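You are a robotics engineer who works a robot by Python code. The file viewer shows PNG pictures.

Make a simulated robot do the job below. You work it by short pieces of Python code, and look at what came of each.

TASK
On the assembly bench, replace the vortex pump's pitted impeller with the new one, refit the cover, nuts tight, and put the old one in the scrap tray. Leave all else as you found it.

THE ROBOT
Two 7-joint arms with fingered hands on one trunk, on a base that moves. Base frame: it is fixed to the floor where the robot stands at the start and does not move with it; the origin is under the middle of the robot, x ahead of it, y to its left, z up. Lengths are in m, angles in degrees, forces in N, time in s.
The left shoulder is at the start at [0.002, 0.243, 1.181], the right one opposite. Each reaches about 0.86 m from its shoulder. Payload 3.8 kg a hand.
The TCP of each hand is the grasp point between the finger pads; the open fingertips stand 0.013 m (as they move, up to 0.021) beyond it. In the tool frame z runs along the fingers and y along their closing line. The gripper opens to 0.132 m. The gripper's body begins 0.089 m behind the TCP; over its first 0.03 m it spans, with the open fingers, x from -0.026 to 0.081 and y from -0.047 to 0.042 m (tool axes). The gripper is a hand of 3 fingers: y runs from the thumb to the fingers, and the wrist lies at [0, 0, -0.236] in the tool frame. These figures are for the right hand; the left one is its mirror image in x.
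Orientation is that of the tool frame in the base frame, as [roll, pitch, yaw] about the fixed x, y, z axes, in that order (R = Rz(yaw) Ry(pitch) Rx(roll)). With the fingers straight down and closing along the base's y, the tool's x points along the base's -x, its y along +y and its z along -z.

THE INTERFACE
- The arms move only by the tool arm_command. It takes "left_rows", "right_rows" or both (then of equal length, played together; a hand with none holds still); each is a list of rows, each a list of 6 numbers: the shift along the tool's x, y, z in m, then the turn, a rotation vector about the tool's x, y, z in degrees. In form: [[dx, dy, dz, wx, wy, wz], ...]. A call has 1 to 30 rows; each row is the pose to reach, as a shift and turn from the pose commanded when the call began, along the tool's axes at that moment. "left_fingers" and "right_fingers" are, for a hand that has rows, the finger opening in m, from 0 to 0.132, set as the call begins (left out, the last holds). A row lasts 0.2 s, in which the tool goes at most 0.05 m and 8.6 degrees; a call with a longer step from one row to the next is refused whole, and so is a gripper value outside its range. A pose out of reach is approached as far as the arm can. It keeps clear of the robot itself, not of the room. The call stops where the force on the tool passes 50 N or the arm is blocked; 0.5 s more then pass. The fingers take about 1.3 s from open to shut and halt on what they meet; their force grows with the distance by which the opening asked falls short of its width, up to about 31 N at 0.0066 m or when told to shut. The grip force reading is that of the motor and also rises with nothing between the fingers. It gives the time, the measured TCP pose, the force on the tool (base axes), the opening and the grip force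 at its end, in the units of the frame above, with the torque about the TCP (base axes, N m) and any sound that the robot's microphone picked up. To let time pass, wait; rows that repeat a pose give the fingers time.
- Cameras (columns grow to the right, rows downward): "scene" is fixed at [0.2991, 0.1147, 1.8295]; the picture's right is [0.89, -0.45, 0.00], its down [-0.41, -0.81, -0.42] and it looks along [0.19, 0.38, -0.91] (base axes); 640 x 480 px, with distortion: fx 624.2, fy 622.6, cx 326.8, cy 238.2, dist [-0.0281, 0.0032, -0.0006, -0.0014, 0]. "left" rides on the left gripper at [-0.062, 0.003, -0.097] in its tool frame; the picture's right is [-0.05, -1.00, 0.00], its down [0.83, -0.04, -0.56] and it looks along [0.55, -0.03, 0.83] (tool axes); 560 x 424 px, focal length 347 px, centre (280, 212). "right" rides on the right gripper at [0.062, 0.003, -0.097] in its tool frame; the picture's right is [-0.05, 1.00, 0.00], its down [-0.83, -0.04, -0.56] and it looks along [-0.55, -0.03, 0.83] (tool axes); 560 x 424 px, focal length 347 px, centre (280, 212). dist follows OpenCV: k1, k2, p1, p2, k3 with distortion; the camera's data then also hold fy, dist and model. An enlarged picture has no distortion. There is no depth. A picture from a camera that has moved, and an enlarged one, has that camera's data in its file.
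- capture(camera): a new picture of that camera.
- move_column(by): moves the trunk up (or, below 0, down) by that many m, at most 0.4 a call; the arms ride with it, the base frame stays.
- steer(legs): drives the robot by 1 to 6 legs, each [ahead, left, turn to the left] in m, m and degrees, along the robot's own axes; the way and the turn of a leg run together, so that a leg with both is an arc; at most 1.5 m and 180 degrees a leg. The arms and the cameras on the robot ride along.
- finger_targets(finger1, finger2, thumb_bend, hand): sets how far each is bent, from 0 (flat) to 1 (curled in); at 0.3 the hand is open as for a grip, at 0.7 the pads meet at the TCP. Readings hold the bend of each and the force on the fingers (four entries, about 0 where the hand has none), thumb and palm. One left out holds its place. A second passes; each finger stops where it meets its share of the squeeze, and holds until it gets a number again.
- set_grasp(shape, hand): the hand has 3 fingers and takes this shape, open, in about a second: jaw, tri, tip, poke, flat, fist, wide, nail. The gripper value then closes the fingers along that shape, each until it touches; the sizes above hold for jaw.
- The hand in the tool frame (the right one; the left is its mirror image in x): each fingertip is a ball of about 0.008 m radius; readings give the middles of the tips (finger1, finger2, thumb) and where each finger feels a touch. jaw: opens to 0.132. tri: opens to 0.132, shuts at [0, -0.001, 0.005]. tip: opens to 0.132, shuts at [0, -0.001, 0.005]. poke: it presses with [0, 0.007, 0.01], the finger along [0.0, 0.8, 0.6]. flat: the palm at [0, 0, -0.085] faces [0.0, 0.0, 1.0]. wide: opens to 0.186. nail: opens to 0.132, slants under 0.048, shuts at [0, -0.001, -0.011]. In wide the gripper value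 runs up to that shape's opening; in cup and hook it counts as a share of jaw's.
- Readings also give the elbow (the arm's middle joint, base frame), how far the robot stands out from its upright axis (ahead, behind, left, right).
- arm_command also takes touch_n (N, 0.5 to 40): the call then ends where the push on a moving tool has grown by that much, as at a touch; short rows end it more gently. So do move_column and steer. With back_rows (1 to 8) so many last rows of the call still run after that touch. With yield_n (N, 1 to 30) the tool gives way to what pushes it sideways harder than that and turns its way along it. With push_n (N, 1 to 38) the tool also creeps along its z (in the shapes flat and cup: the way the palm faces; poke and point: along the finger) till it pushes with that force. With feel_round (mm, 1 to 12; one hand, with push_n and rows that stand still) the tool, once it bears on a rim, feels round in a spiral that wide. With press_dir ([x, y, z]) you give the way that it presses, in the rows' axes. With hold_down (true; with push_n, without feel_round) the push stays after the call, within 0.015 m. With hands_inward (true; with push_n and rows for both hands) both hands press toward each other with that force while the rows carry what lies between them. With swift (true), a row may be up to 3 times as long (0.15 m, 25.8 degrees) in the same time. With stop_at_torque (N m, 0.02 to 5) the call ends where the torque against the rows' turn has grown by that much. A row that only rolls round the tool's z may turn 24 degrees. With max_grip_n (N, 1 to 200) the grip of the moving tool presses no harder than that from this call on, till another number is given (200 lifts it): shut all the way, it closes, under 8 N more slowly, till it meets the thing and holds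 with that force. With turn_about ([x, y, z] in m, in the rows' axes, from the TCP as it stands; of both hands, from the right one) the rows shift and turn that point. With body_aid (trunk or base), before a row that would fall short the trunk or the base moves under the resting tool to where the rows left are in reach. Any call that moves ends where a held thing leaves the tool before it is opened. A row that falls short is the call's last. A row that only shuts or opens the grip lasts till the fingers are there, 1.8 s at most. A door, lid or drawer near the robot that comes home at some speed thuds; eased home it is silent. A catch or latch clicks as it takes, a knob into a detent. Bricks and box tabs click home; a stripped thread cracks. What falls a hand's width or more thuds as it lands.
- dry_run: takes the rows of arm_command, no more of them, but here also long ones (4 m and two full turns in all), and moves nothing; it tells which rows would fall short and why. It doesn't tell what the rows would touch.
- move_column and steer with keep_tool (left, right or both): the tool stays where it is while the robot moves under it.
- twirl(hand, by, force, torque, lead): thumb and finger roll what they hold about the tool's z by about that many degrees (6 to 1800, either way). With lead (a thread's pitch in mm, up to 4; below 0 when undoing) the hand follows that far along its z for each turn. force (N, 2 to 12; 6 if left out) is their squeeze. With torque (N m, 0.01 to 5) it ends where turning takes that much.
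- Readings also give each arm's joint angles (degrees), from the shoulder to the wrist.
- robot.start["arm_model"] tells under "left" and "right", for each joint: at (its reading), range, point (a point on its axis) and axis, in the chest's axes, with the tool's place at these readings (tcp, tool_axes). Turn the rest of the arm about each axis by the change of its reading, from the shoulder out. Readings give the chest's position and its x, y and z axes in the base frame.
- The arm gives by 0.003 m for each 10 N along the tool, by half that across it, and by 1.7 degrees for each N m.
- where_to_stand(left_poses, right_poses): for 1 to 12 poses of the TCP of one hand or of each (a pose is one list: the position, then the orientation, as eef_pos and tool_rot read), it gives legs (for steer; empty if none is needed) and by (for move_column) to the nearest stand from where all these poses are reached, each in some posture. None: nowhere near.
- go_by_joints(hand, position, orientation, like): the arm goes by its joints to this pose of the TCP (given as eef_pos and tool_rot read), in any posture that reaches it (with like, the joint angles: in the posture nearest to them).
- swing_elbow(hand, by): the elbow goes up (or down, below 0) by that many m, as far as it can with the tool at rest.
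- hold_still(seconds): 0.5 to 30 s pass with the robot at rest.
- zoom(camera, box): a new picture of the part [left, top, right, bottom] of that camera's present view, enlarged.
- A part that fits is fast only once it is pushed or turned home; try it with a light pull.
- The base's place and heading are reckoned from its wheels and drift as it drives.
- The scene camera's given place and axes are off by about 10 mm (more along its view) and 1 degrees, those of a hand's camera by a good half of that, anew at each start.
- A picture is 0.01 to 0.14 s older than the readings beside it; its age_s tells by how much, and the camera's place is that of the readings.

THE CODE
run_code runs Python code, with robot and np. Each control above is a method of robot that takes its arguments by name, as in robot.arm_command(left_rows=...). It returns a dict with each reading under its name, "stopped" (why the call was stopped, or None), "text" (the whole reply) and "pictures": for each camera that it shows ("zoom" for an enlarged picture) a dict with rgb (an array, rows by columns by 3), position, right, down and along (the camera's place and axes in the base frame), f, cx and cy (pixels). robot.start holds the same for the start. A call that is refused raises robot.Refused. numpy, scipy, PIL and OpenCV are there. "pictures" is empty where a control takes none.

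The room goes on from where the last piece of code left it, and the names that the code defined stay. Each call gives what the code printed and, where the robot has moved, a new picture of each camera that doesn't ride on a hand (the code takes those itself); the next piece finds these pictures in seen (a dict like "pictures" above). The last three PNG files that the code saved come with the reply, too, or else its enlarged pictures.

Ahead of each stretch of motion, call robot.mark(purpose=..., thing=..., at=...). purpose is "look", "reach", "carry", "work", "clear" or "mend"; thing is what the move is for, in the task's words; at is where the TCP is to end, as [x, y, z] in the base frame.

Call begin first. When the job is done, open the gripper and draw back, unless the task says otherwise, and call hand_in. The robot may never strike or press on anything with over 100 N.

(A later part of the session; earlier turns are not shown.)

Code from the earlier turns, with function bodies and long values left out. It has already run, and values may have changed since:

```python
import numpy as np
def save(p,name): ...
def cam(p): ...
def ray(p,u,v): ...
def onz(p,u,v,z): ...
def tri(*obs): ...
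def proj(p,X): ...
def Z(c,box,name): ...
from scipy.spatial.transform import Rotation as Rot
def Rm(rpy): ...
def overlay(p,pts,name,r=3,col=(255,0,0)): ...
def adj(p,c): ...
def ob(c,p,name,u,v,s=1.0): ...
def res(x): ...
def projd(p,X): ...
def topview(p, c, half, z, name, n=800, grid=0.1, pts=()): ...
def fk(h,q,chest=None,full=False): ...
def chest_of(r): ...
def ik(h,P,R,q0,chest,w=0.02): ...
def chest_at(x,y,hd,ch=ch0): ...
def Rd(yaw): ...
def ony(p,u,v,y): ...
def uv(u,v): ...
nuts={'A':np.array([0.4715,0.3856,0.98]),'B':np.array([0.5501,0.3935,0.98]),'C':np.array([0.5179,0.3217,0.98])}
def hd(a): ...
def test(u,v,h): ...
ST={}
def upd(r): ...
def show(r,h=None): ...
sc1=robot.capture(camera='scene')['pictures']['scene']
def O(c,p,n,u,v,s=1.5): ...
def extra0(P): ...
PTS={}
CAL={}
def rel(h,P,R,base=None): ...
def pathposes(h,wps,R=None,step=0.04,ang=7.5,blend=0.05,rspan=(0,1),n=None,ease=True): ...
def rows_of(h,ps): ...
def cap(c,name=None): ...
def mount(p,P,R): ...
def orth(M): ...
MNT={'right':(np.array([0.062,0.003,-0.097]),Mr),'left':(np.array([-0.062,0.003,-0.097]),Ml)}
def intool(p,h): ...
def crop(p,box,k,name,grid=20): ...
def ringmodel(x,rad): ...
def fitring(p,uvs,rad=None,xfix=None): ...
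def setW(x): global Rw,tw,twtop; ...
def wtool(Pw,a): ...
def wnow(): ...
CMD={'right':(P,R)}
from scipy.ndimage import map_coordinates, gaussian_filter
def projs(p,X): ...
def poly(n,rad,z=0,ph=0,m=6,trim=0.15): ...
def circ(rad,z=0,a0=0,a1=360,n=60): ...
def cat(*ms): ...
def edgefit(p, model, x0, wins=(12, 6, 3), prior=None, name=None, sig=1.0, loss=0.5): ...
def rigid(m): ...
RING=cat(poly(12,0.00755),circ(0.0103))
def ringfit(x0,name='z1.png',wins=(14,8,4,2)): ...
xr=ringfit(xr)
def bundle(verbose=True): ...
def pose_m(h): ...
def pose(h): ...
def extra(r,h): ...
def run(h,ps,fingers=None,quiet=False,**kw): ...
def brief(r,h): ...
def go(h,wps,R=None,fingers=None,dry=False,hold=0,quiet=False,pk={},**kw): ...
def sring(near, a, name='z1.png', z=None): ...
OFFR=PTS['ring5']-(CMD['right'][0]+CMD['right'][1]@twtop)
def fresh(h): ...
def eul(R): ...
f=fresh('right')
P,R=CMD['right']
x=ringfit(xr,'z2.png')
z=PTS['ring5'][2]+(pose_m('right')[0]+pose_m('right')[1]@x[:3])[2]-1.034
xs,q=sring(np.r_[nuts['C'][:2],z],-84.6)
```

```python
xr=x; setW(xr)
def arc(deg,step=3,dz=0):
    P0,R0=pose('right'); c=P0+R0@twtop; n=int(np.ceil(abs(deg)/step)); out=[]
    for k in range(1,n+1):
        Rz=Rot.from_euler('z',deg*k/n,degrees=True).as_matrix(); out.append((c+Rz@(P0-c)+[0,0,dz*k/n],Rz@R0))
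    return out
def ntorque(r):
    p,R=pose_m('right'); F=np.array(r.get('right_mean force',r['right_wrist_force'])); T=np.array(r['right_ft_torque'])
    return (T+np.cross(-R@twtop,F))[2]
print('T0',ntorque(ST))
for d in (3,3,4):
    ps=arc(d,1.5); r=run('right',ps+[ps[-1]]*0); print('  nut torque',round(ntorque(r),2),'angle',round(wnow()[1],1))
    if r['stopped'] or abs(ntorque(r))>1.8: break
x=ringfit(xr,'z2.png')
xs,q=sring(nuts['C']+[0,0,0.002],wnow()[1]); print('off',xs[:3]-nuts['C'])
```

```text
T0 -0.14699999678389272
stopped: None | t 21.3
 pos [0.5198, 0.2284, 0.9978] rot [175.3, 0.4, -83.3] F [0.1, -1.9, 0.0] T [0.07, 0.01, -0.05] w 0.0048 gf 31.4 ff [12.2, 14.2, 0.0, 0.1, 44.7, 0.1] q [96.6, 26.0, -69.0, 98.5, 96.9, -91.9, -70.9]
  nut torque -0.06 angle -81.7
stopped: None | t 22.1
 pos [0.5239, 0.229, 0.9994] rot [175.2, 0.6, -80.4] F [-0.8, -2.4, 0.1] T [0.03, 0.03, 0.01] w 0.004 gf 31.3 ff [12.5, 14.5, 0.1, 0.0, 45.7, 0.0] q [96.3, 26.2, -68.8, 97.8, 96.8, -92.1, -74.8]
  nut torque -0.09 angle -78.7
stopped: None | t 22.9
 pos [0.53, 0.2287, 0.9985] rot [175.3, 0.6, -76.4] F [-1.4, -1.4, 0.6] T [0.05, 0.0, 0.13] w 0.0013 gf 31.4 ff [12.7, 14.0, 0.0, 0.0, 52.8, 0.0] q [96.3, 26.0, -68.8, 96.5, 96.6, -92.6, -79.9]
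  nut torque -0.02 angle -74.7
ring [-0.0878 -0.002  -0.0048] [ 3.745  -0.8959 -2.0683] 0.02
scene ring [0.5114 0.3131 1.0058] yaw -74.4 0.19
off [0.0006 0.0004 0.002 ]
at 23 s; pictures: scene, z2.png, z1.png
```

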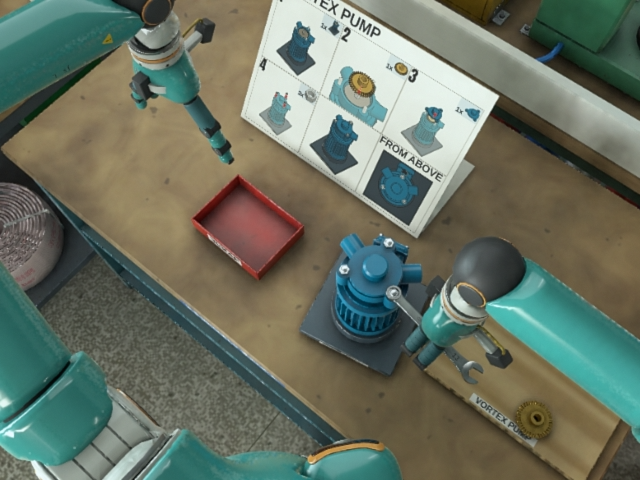

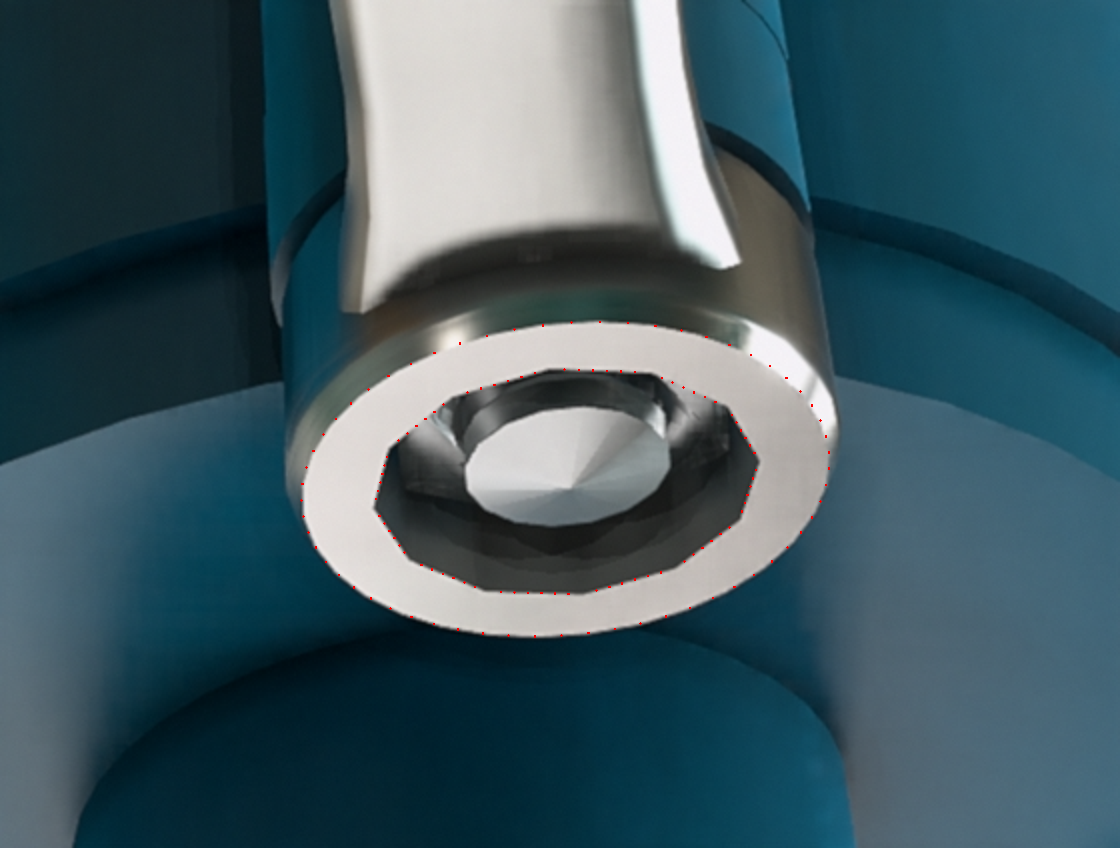

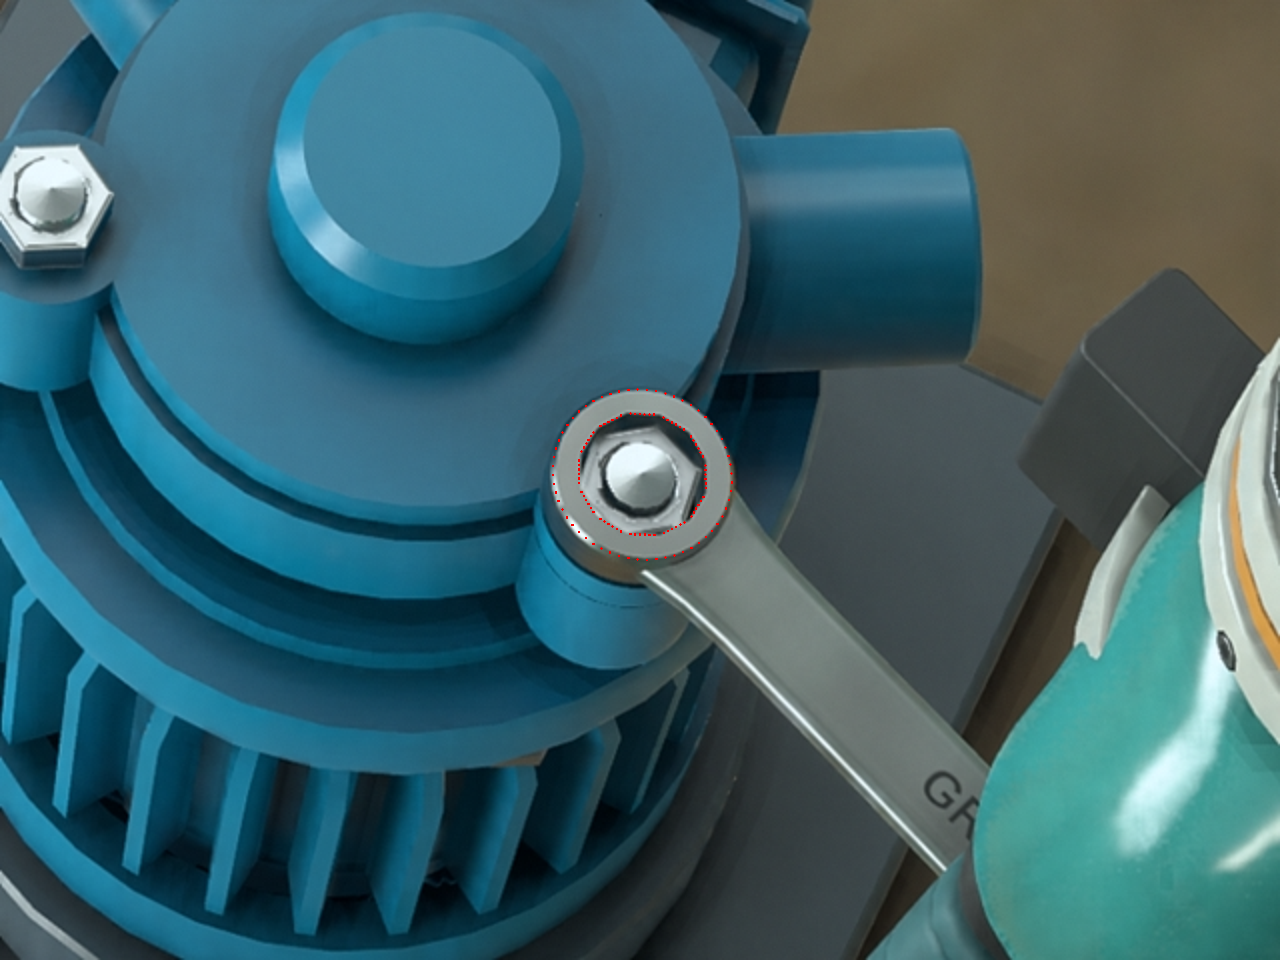

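```python
print(ST['right_fingertips'],ST.get('right_touch'),ST['right_bend'])
g=Z('right',[180,150,380,300],'z1.png')
s=Z('scene',[390,290,496,390],'z2.png')
```

```text
[[0.0113, 0.0092, -0.0111], [-0.0118, 0.0093, -0.0097], [0.0008, -0.0125, -0.0118]] [[0.0096, 0.003, -0.0033], [-0.0146, 0.0039, -0.0024], [0.0001, -0.0081, -0.0037]] [0.74, 0.74, 0.89]
at 23 s; pictures: z1.png, z2.png
```

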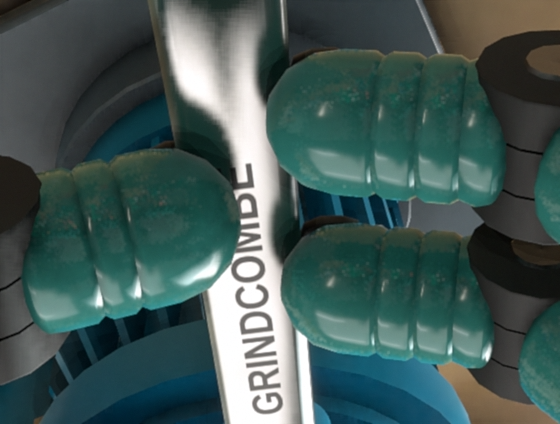

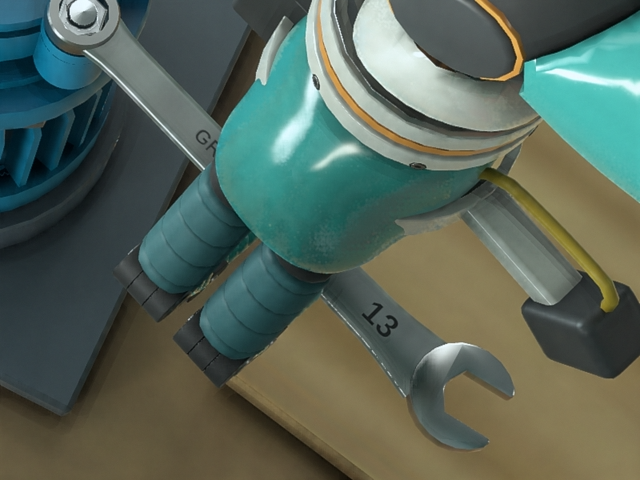

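```python
xr=x; setW(xr)
ps=arc(20,4); r=run('right',ps+[ps[-1]]*2,fingers=0.0,max_grip_n=14); print('  nut torque',round(ntorque(r),2),'angle',round(wnow()[1],1))
print(r['right_fingertips'],r.get('right_touch'),r['right_bend'])
x=ringfit(xr,'z2.png')
g=Z('right',[180,150,380,300],'z3.png')
xs,q=sring(nuts['C']+[0,0,0.002],wnow()[1]); print('off',xs[:3]-nuts['C'])
```

```text
stopped: None | t 24.6
 pos [0.5574, 0.2406, 0.9994] rot [175.0, 0.1, -56.1] F [-2.2, 2.5, -0.8] T [0.01, 0.01, 0.03] w 0.0006 gf 14.4 ff [5.9, 6.5, 0.1, 0.0, 35.2, 0.0] q [96.6, 23.8, -68.6, 88.4, 96.1, -95.7, -106.0]
  > right_mean force [-2.07, 1.97, -1.02]
  nut torque -0.03 angle -54.2
[[0.012, 0.0084, -0.0116], [-0.0116, 0.0079, -0.0108], [0.0008, -0.011, -0.0124]] [[0.0094, 0.0017, -0.0044], [-0.0148, 0.003, -0.0039], [-0.0004, -0.0096, -0.0027]] [0.75, 0.74, 0.88]
ring [-0.0877 -0.003  -0.0053] [ 2.5119 -1.246  -2.9388] 0.18
scene ring [0.5115 0.3131 1.0058] yaw -53.9 0.21
off [0.0007 0.0004 0.002 ]
at 25 s; pictures: scene, z2.png, z3.png, z1.png
```

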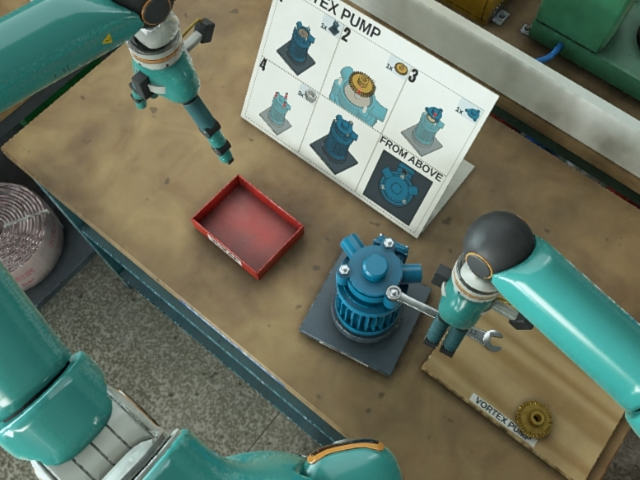

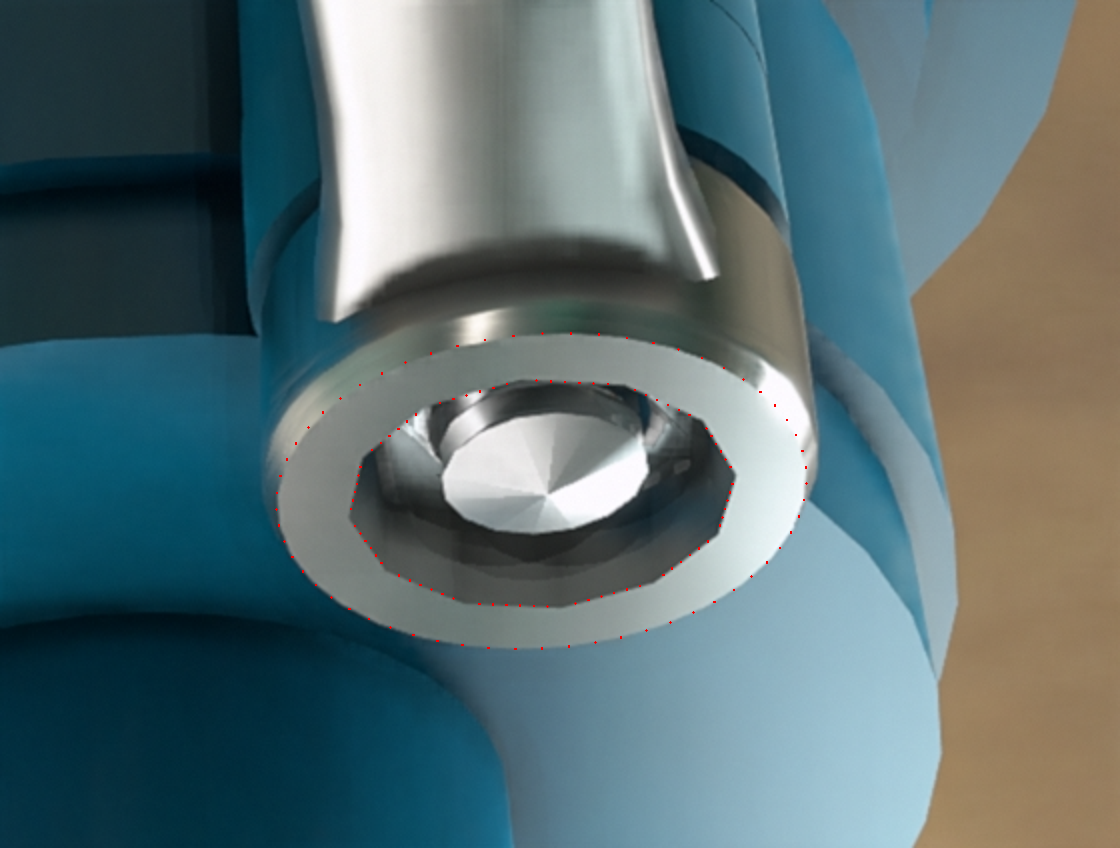

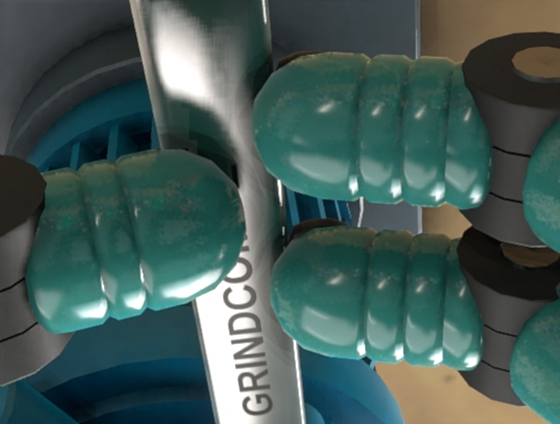

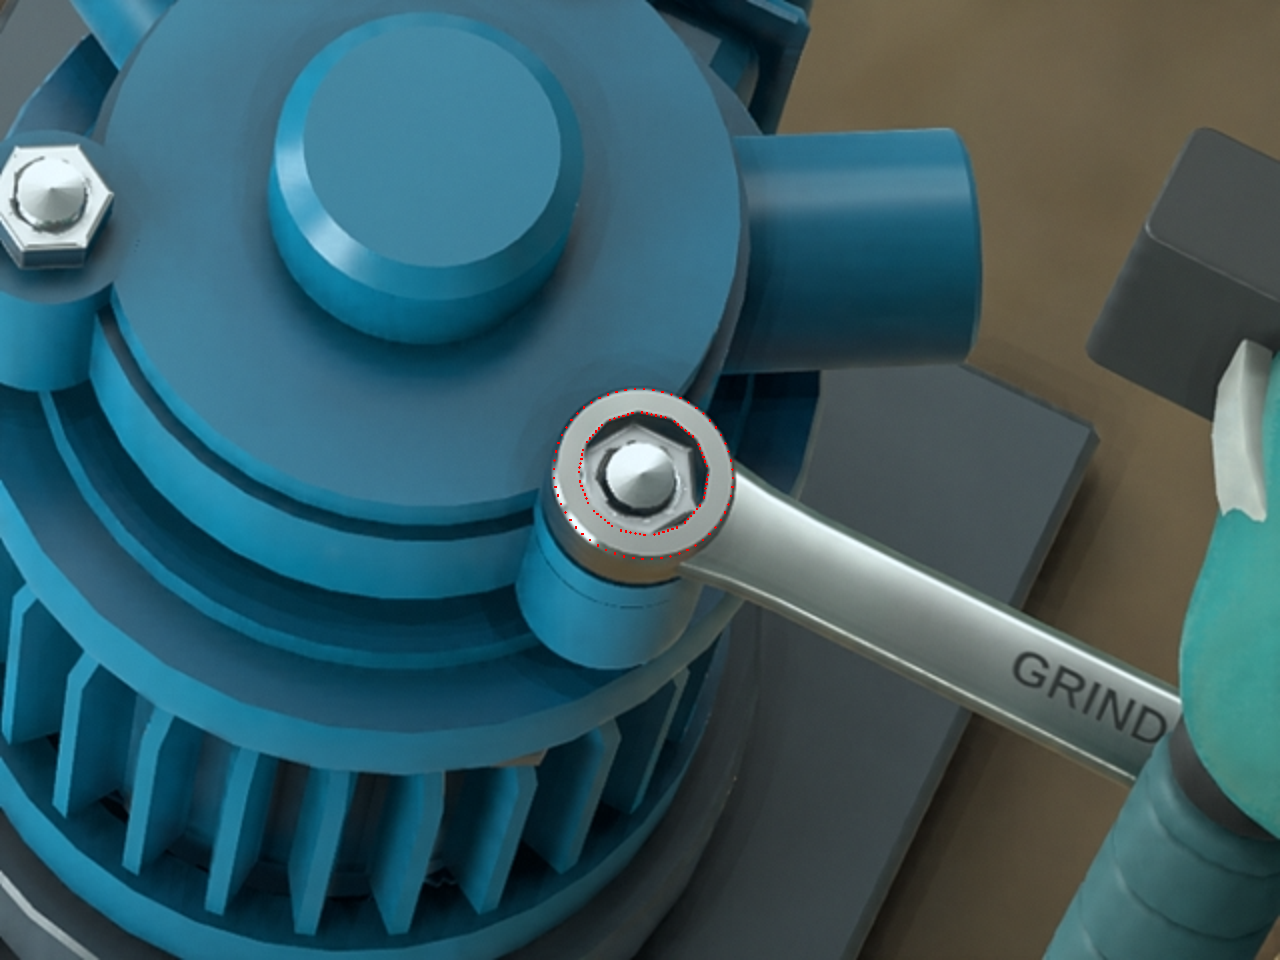

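```python
xr=x; setW(xr)
P,R=CMD['right']
r=go('right',[P+[-0.0004,0.0004,0.002],P+[-0.0004,0.0004,0.014]],R,touch_n=5,pk=dict(step=0.004,ease=False))
x=ringfit(xr,'z2.png')
xr=x; setW(xr)
print(r['right_fingertips'],r.get('right_touch'),r['right_bend'])
Pb,Rb=wtool(nuts['B']+[0,0,0.006]-OFFR,-54.6); Pe,Re=wtool(nuts['B']+[0,0,-0.006]-OFFR,-32)
print(robot.dry_run(right_rows=rows_of('right',[(Pb,Rb),(Pe,Re)]))['text'])
print(ik('right',Pe,Re,ST['right_joint angles'],chest_of(ST)))
```

```text
stopped: None | t 25.8
 pos [0.5568, 0.2418, 1.0143] rot [175.0, 0.1, -56.2] F [-0.6, 0.1, -0.6] T [0.01, 0.0, 0.01] w 0.0002 gf 14.0 ff [5.4, 5.6, 0.0, 0.0, 41.3, 0.1] q [99.1, 24.3, -68.6, 87.8, 98.1, -96.0, -105.9]
ring [-0.0924 -0.0042 -0.0022] [ 4.4927  0.2816 -1.6928] 0.34
[[0.0119, 0.0067, -0.0113], [-0.0127, 0.0079, -0.0114], [0.0008, -0.011, -0.0124]] [[0.0153, 0.0016, -0.0041], [-0.0112, 0.002, -0.0037], [-0.0001, -0.0102, -0.0032]] [0.75, 0.75, 0.88]
every row is in reach
right fingertips at the last pose, as now bent (base frame): [[0.626, 0.316, 1.014], [0.606, 0.329, 1.014], [0.626, 0.337, 1.013]]
(array([ 104.9056,    6.2671,  -71.3423,   46.9241,   94.7658,  -96.7075,
       -150.8214]), np.float64(0.022370298142746343))
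at 26 s; pictures: scene, z2.png
```

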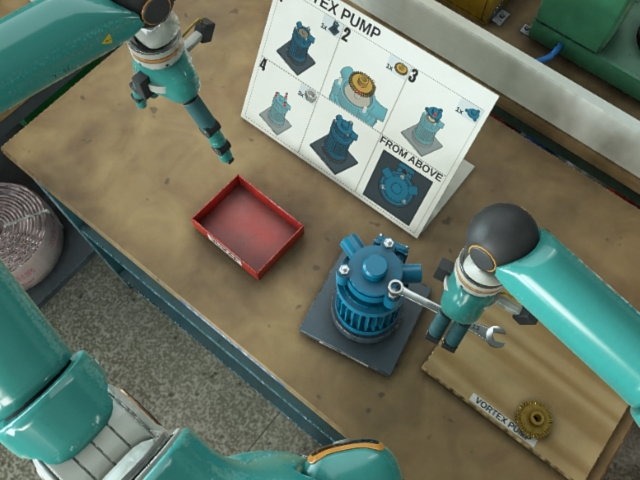

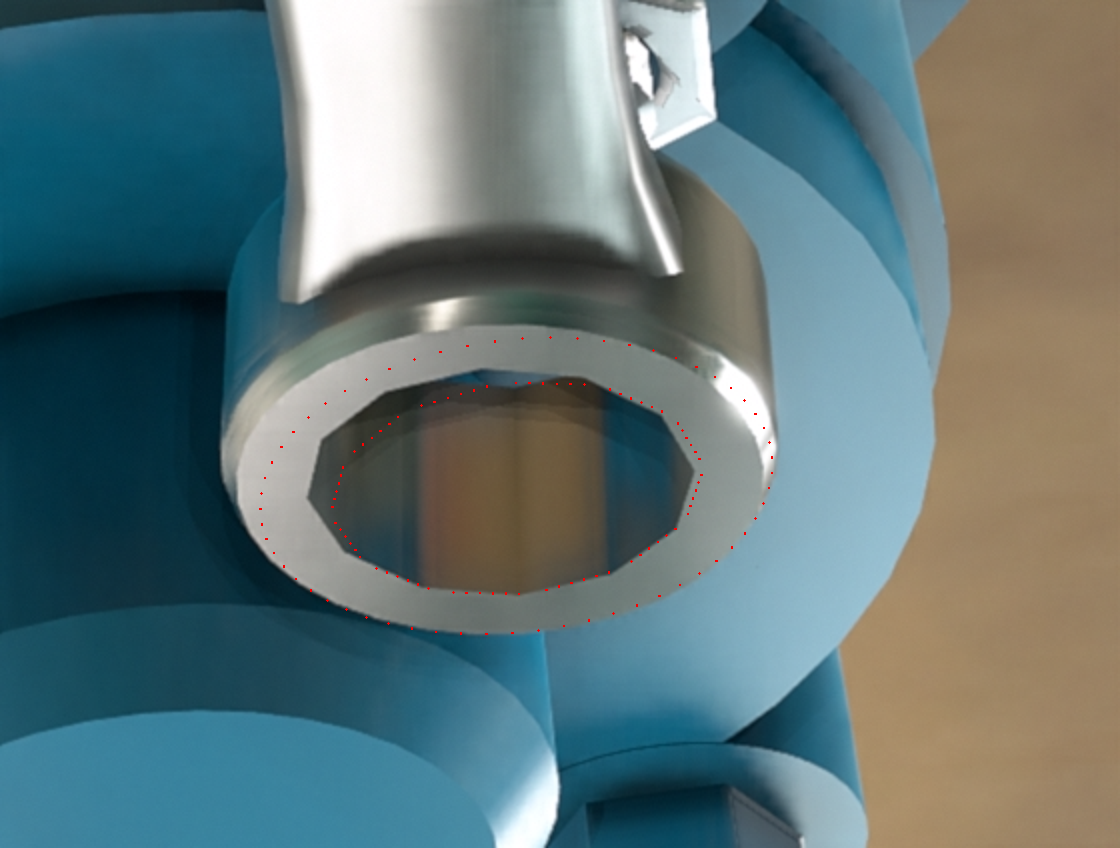

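```python
def edgescore(p,model,x):
    img=np.stack([gaussian_filter(p['rgb'][...,k].astype(float),0.8) for k in range(3)],-1)
    X,T=model(x); U=projs(p,X); D=projs(p,X+1e-4*T)-U; D/=np.linalg.norm(D,axis=1)[:,None]; N=np.stack([-D[:,1],D[:,0]],1)
    g=lambda Q:np.stack([map_coordinates(img[...,k],[Q[:,1],Q[:,0]],order=1,mode='nearest') for k in range(3)],-1)
    return np.mean(np.sqrt(np.linalg.norm(g(U+N)-g(U-N),axis=1)))
def multifit(p,model,x0,offs,name=None,**kw):
    best=None
    for o in offs:
        x,e=edgefit(p,model,np.array(x0)+o,**kw); s=edgescore(p,model,x)
        if best is None or s>best[0]: best=(s,x)
    kw['wins']=(2,); x,e=edgefit(p,model,best[1],name=name,**kw); return x,e
def ringfit(x0,name='z1.png'):
    p=robot.zoom(camera='right',box=[238,332,332,403])['pictures']['zoom']
    offs=[np.array([0,a,b,0,0,0]) for a in(-.003,-.0015,0,.0015,.003) for b in(-.0015,0,.0015)]
    x,e=multifit(intool(p,'right'),rigid(RING),x0[:6],offs,wins=(10,6,3,2),name=name)
    print('ring',x[:3],np.degrees(x[3:]),round(e,2)); return x
xr=ringfit(np.r_[-0.0877,-0.003,-0.0053,np.radians([2.5,-1.2,-2.9])]); setW(xr)
g=Z('right',[180,150,380,300],'z3.png')
```

```text
ring [-0.0874 -0.0046 -0.005 ] [ 0.437  -0.7967 -2.2401] 0.13
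at 26 s; pictures: z1.png, z3.png
```

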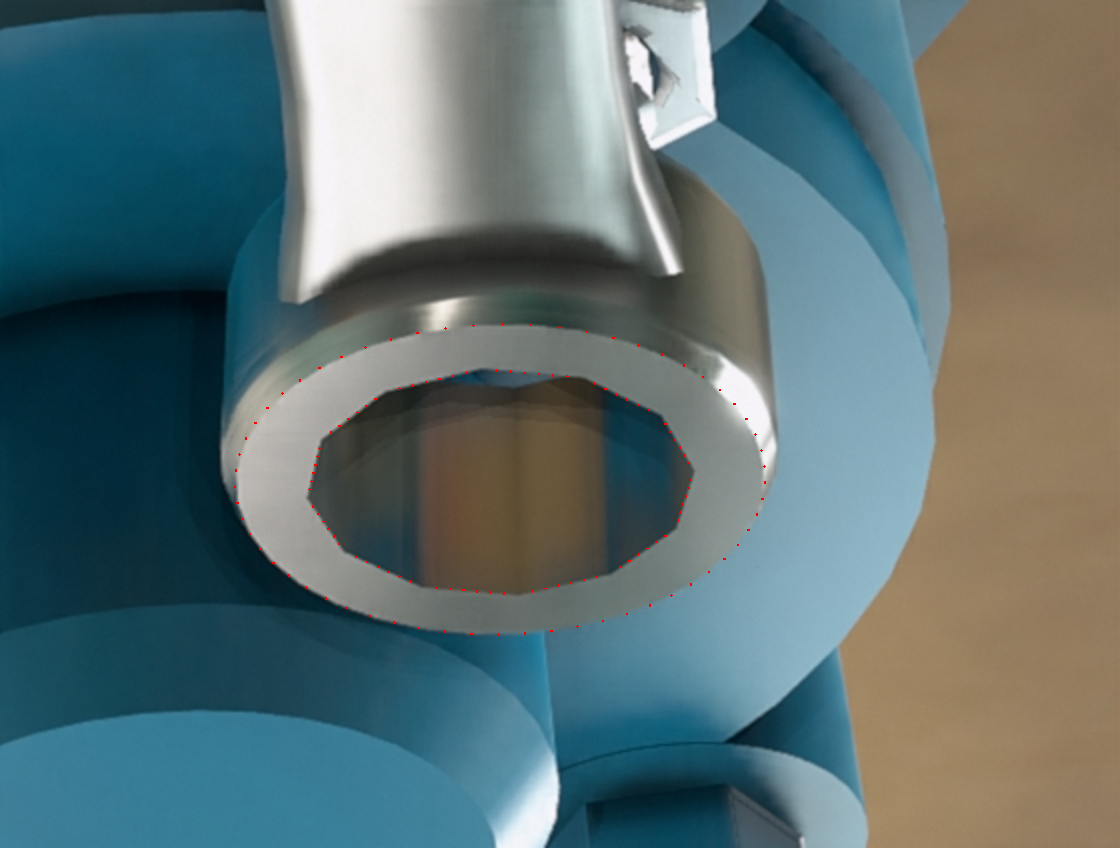

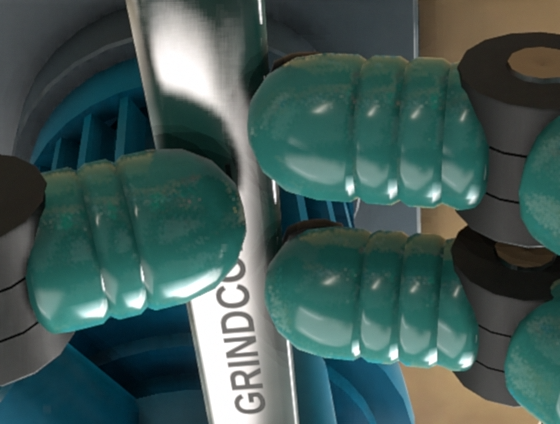

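```python
def sring(near,a,name='z1.png'):
    s=adj(sc1,CAL['s']); u,v=projd(s,near); p=robot.zoom(camera='scene',box=[u-53,v-40,u+53,v+40])['pictures']['zoom']; q=adj(p,CAL['s'])
    offs=[np.array([i,j,0,0,0,0]) for i in(-.003,-.0015,0,.0015,.003) for j in(-.003,-.0015,0,.0015,.003)]
    x,e=multifit(q,rigid(RING),np.r_[near,0,0,np.radians(a)],offs,wins=(6,3,2),prior=lambda x:np.r_[x[3:5]*300,(x[2]-near[2])*1e5,(x[5]-np.radians(a))*20],name=name)
    print('scene ring',x[:3],'yaw',np.degrees(x[5]).round(1),round(e,2)); return x,q
def ringz(): 
    p,R=pose_m('right'); return (p+R@twtop)[2]+0.002
P,R=CMD['right']; xs,q=sring(np.r_[nuts['C'][:2],ringz()],-54.4,None)
print('scene - cmd',xs[:3]-(P+R@twtop),'scene - meas',xs[:3]-(pose_m('right')[0]+pose_m('right')[1]@twtop))
OFFR=xs[:3]-(P+R@twtop)
Pb,Rb=wtool(nuts['B']+[0,0,0.0045]-OFFR,-54.6)
robot.mark(purpose='carry',thing='wrench',at=list(map(float,Pb)))
r=go('right',[(P+Pb)/2+[0.018,-0.008,0.01],Pb+[0,0,0.005],Pb],Rb,pk=dict(step=0.025))
xr=ringfit(xr,'z2.png'); setW(xr)
xs,q=sring(np.r_[nuts['B'][:2],ringz()],-54.6); print('off',xs[:3]-nuts['B'])
```

```text
scene ring [0.5141 0.3155 1.021 ] yaw -54.0 0.33
scene - cmd [ 0.0014 -0.0018  0.0016] scene - meas [ 0.0017 -0.0017  0.002 ]
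stopped: None | t 27.3
 pos [0.5834, 0.3084, 1.0127] rot [179.8, -0.9, -56.6] F [-0.1, -0.3, -0.1] T [0.01, -0.01, 0.01] w 0.0002 gf 14.1 ff [5.4, 5.6, 0.0, 0.0, 40.9, 0.0] q [102.9, 14.2, -70.1, 69.4, 92.9, -94.8, -113.6]
ring [-0.0879 -0.0047 -0.0047] [ 0.3686 -0.9252 -2.1651] 0.2
scene ring [0.5405 0.3811 1.018 ] yaw -52.6 0.24
off [-0.0014 -0.0006  0.0142]
at 27 s; pictures: scene, z2.png, z1.png
```

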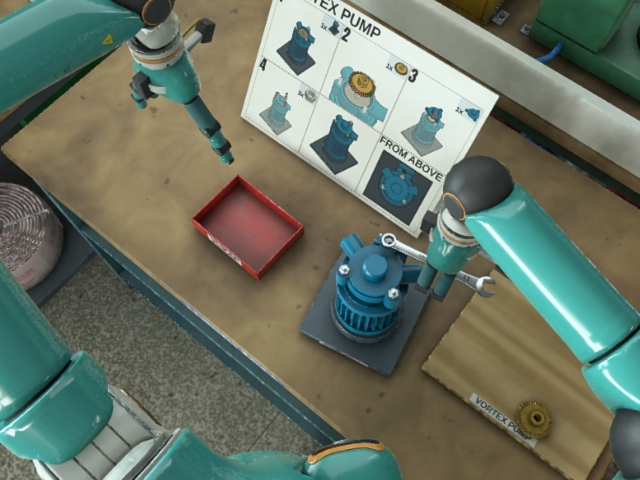

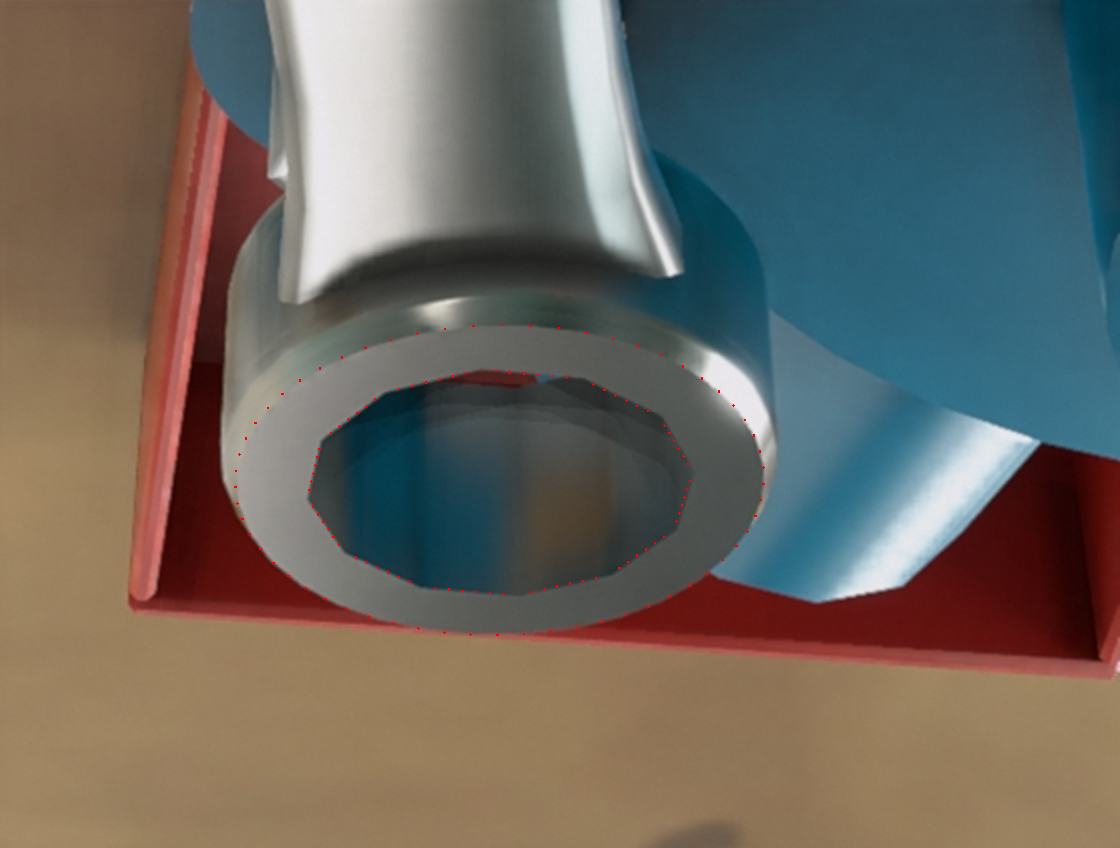

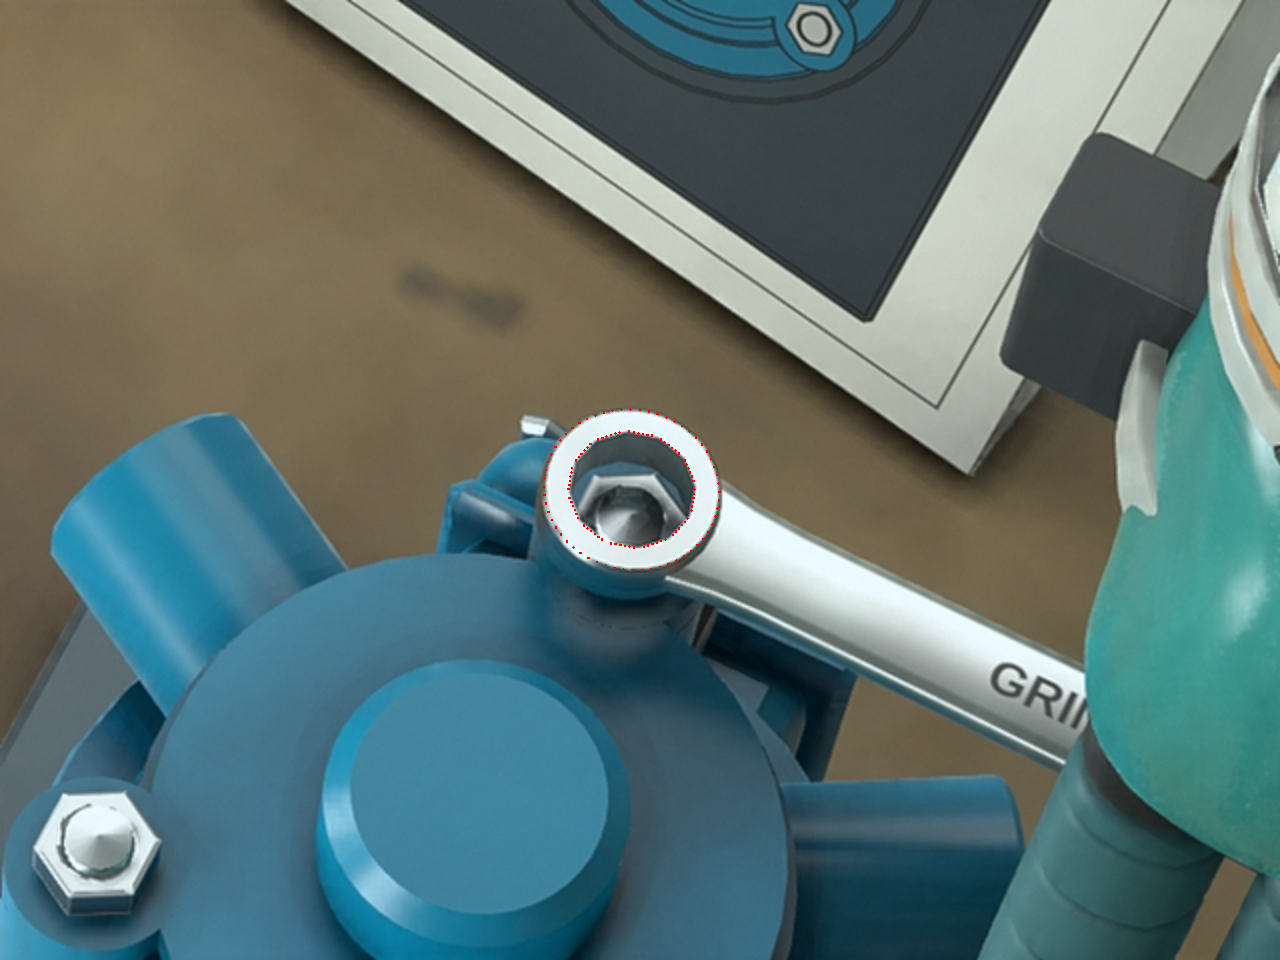

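```python
P,R=CMD['right']; d=np.array([0.0017,0.0009,0])
robot.mark(purpose='work',thing='nut',at=list(map(float,P+d+[0,0,-0.011])))
ps=[(P+d+[0,0,-0.0005],R),(P+d+[0,0,-0.001],R)]+[(P+d+[0,0,-z],R) for z in np.linspace(0.003,0.011,5)]
r=run('right',ps,touch_n=3)
print('sunk',P[2]-CMD['right'][0][2])
xr=ringfit(xr,'z2.png'); setW(xr)
xs,q=sring(np.r_[nuts['B'][:2],ringz()],-54.6); print('off',xs[:3]-nuts['B'])
```

```text
stopped: stopped in row 7 (right hand): the held thing left the tool; the commanded pose is now the measured one | t 29.5
 pos [0.5866, 0.3085, 0.9988] rot [179.8, -0.9, -56.6] F [-0.5, -0.2, -0.4] T [0.01, -0.02, 0.0] w 0.0001 gf 13.8 ff [0.1, 0.0, 0.0, 0.0, 0.0, 0.0] q [101.7, 13.8, -70.6, 69.1, 91.9, -93.9, -114.0]
sunk 0.010999999999999899
ring [-0.0839 -0.0073 -0.0055] [  0.3671   6.4641 -12.2606] 0.19
scene ring [0.5409 0.3814 1.0049] yaw -48.0 0.47
off [-0.001  -0.0003  0.0011]
at 29 s; pictures: scene, z2.png, z1.png
```

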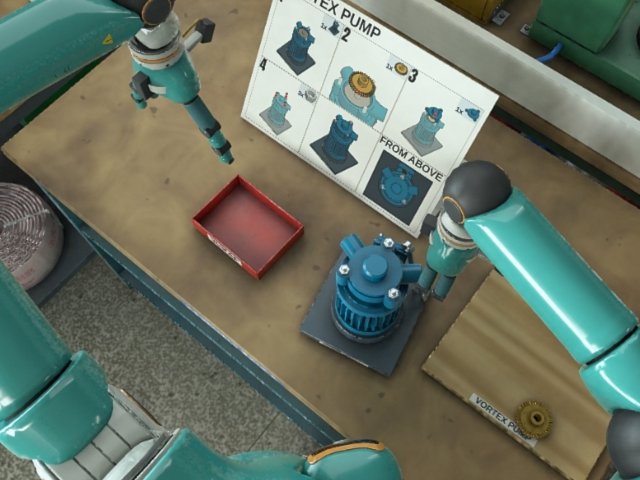

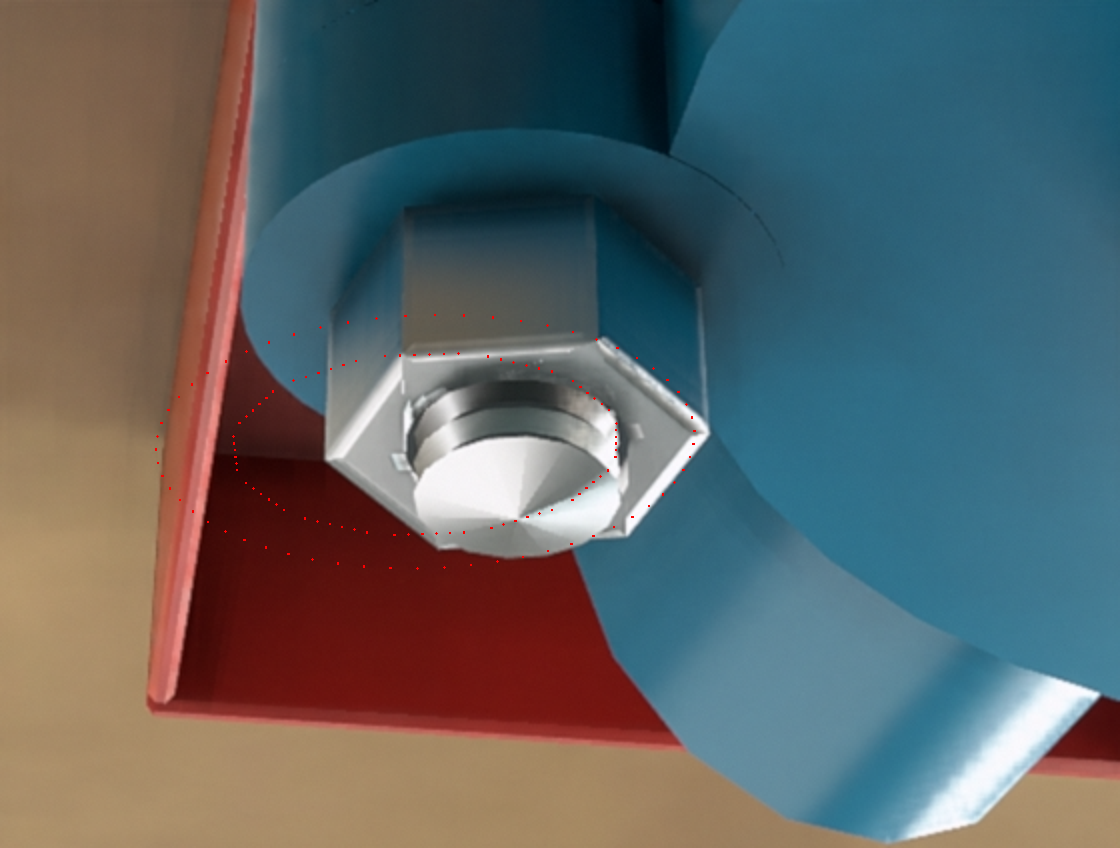

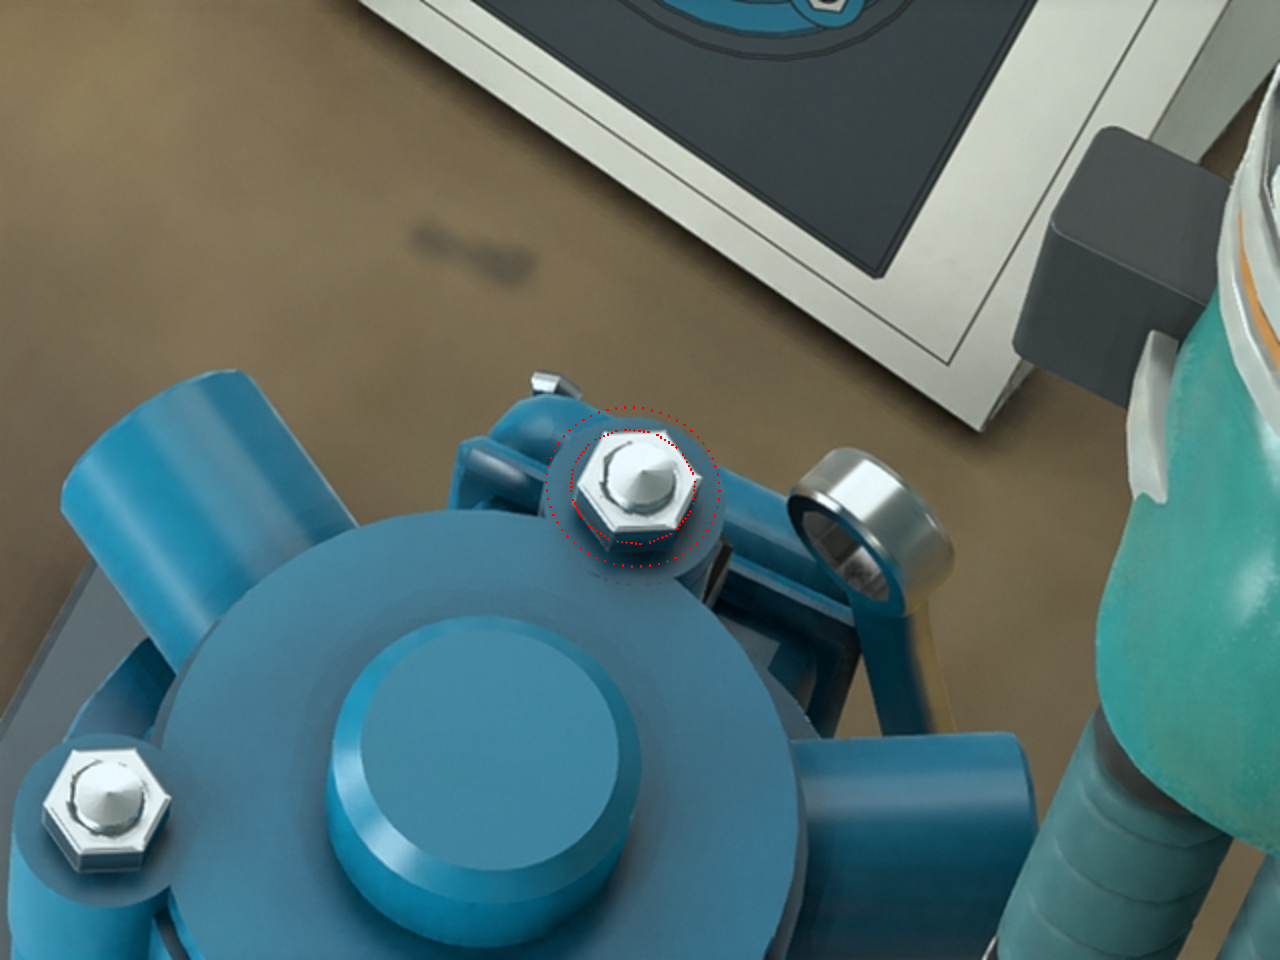

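```python
print(r['text'][:200]); print([l for l in r['text'].split('\n') if 'sound' in l or 'mic' in l])
CMD['right']=None
s7=Z('scene',[360,215,480,335],'z1.png')
r7=cap('right','r.png')
r7a=Z('right',[130,60,430,290],'z2.png')
```

```text
time: 29.5
left_eef_pos: [0.3503, 0.6219, 1.1153]
left_tool_rot: [-180.0, 0.0, -156.4]
left_wrist_force: [-0.6, -0.5, 0.5]
left_ft_torque: [0.01, 0.01, -0.02]
left_grip_width: 0.1319
left_grasp_force:
[]
at 29 s; pictures: z1.png, r.png, z2.png
```

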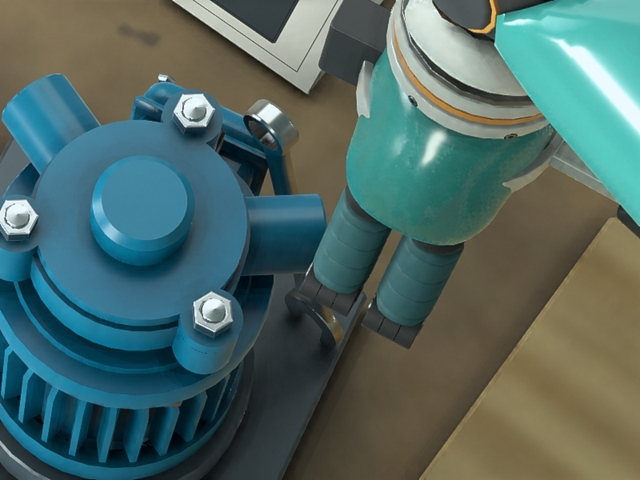

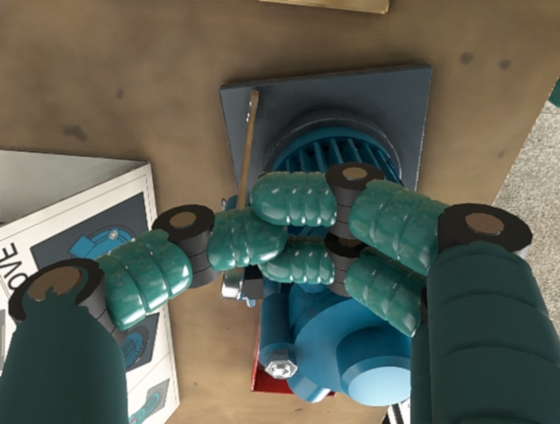

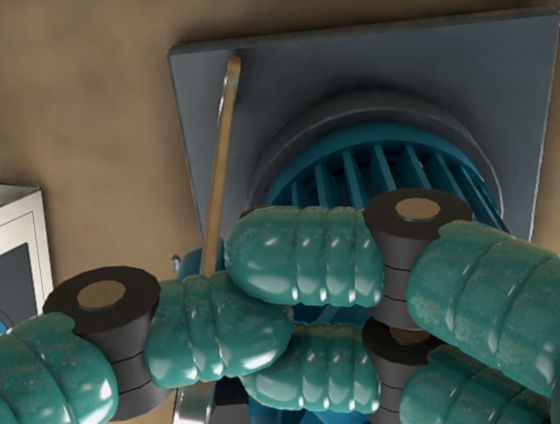

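```python
s7b=Z('scene',[385,225,465,315],'z1.png')
r7b=Z('right',[190,240,290,320],'z2.png')
r7c=Z('right',[205,75,305,155],'z3.png')
print(cam(s7b))
```

```text
{'position': array([0.2991, 0.1147, 1.8295]), 'right': array([ 0.8911, -0.4538,  0.    ]), 'down': array([-0.4114, -0.8078, -0.4222]), 'along': array([ 0.1916,  0.3762, -0.9065]), 'f': 3311.8, 'cx': -202.3, 'cy': 70.0, 'age_s': 0.044}
at 29 s; pictures: z1.png, z2.png, z3.png
```

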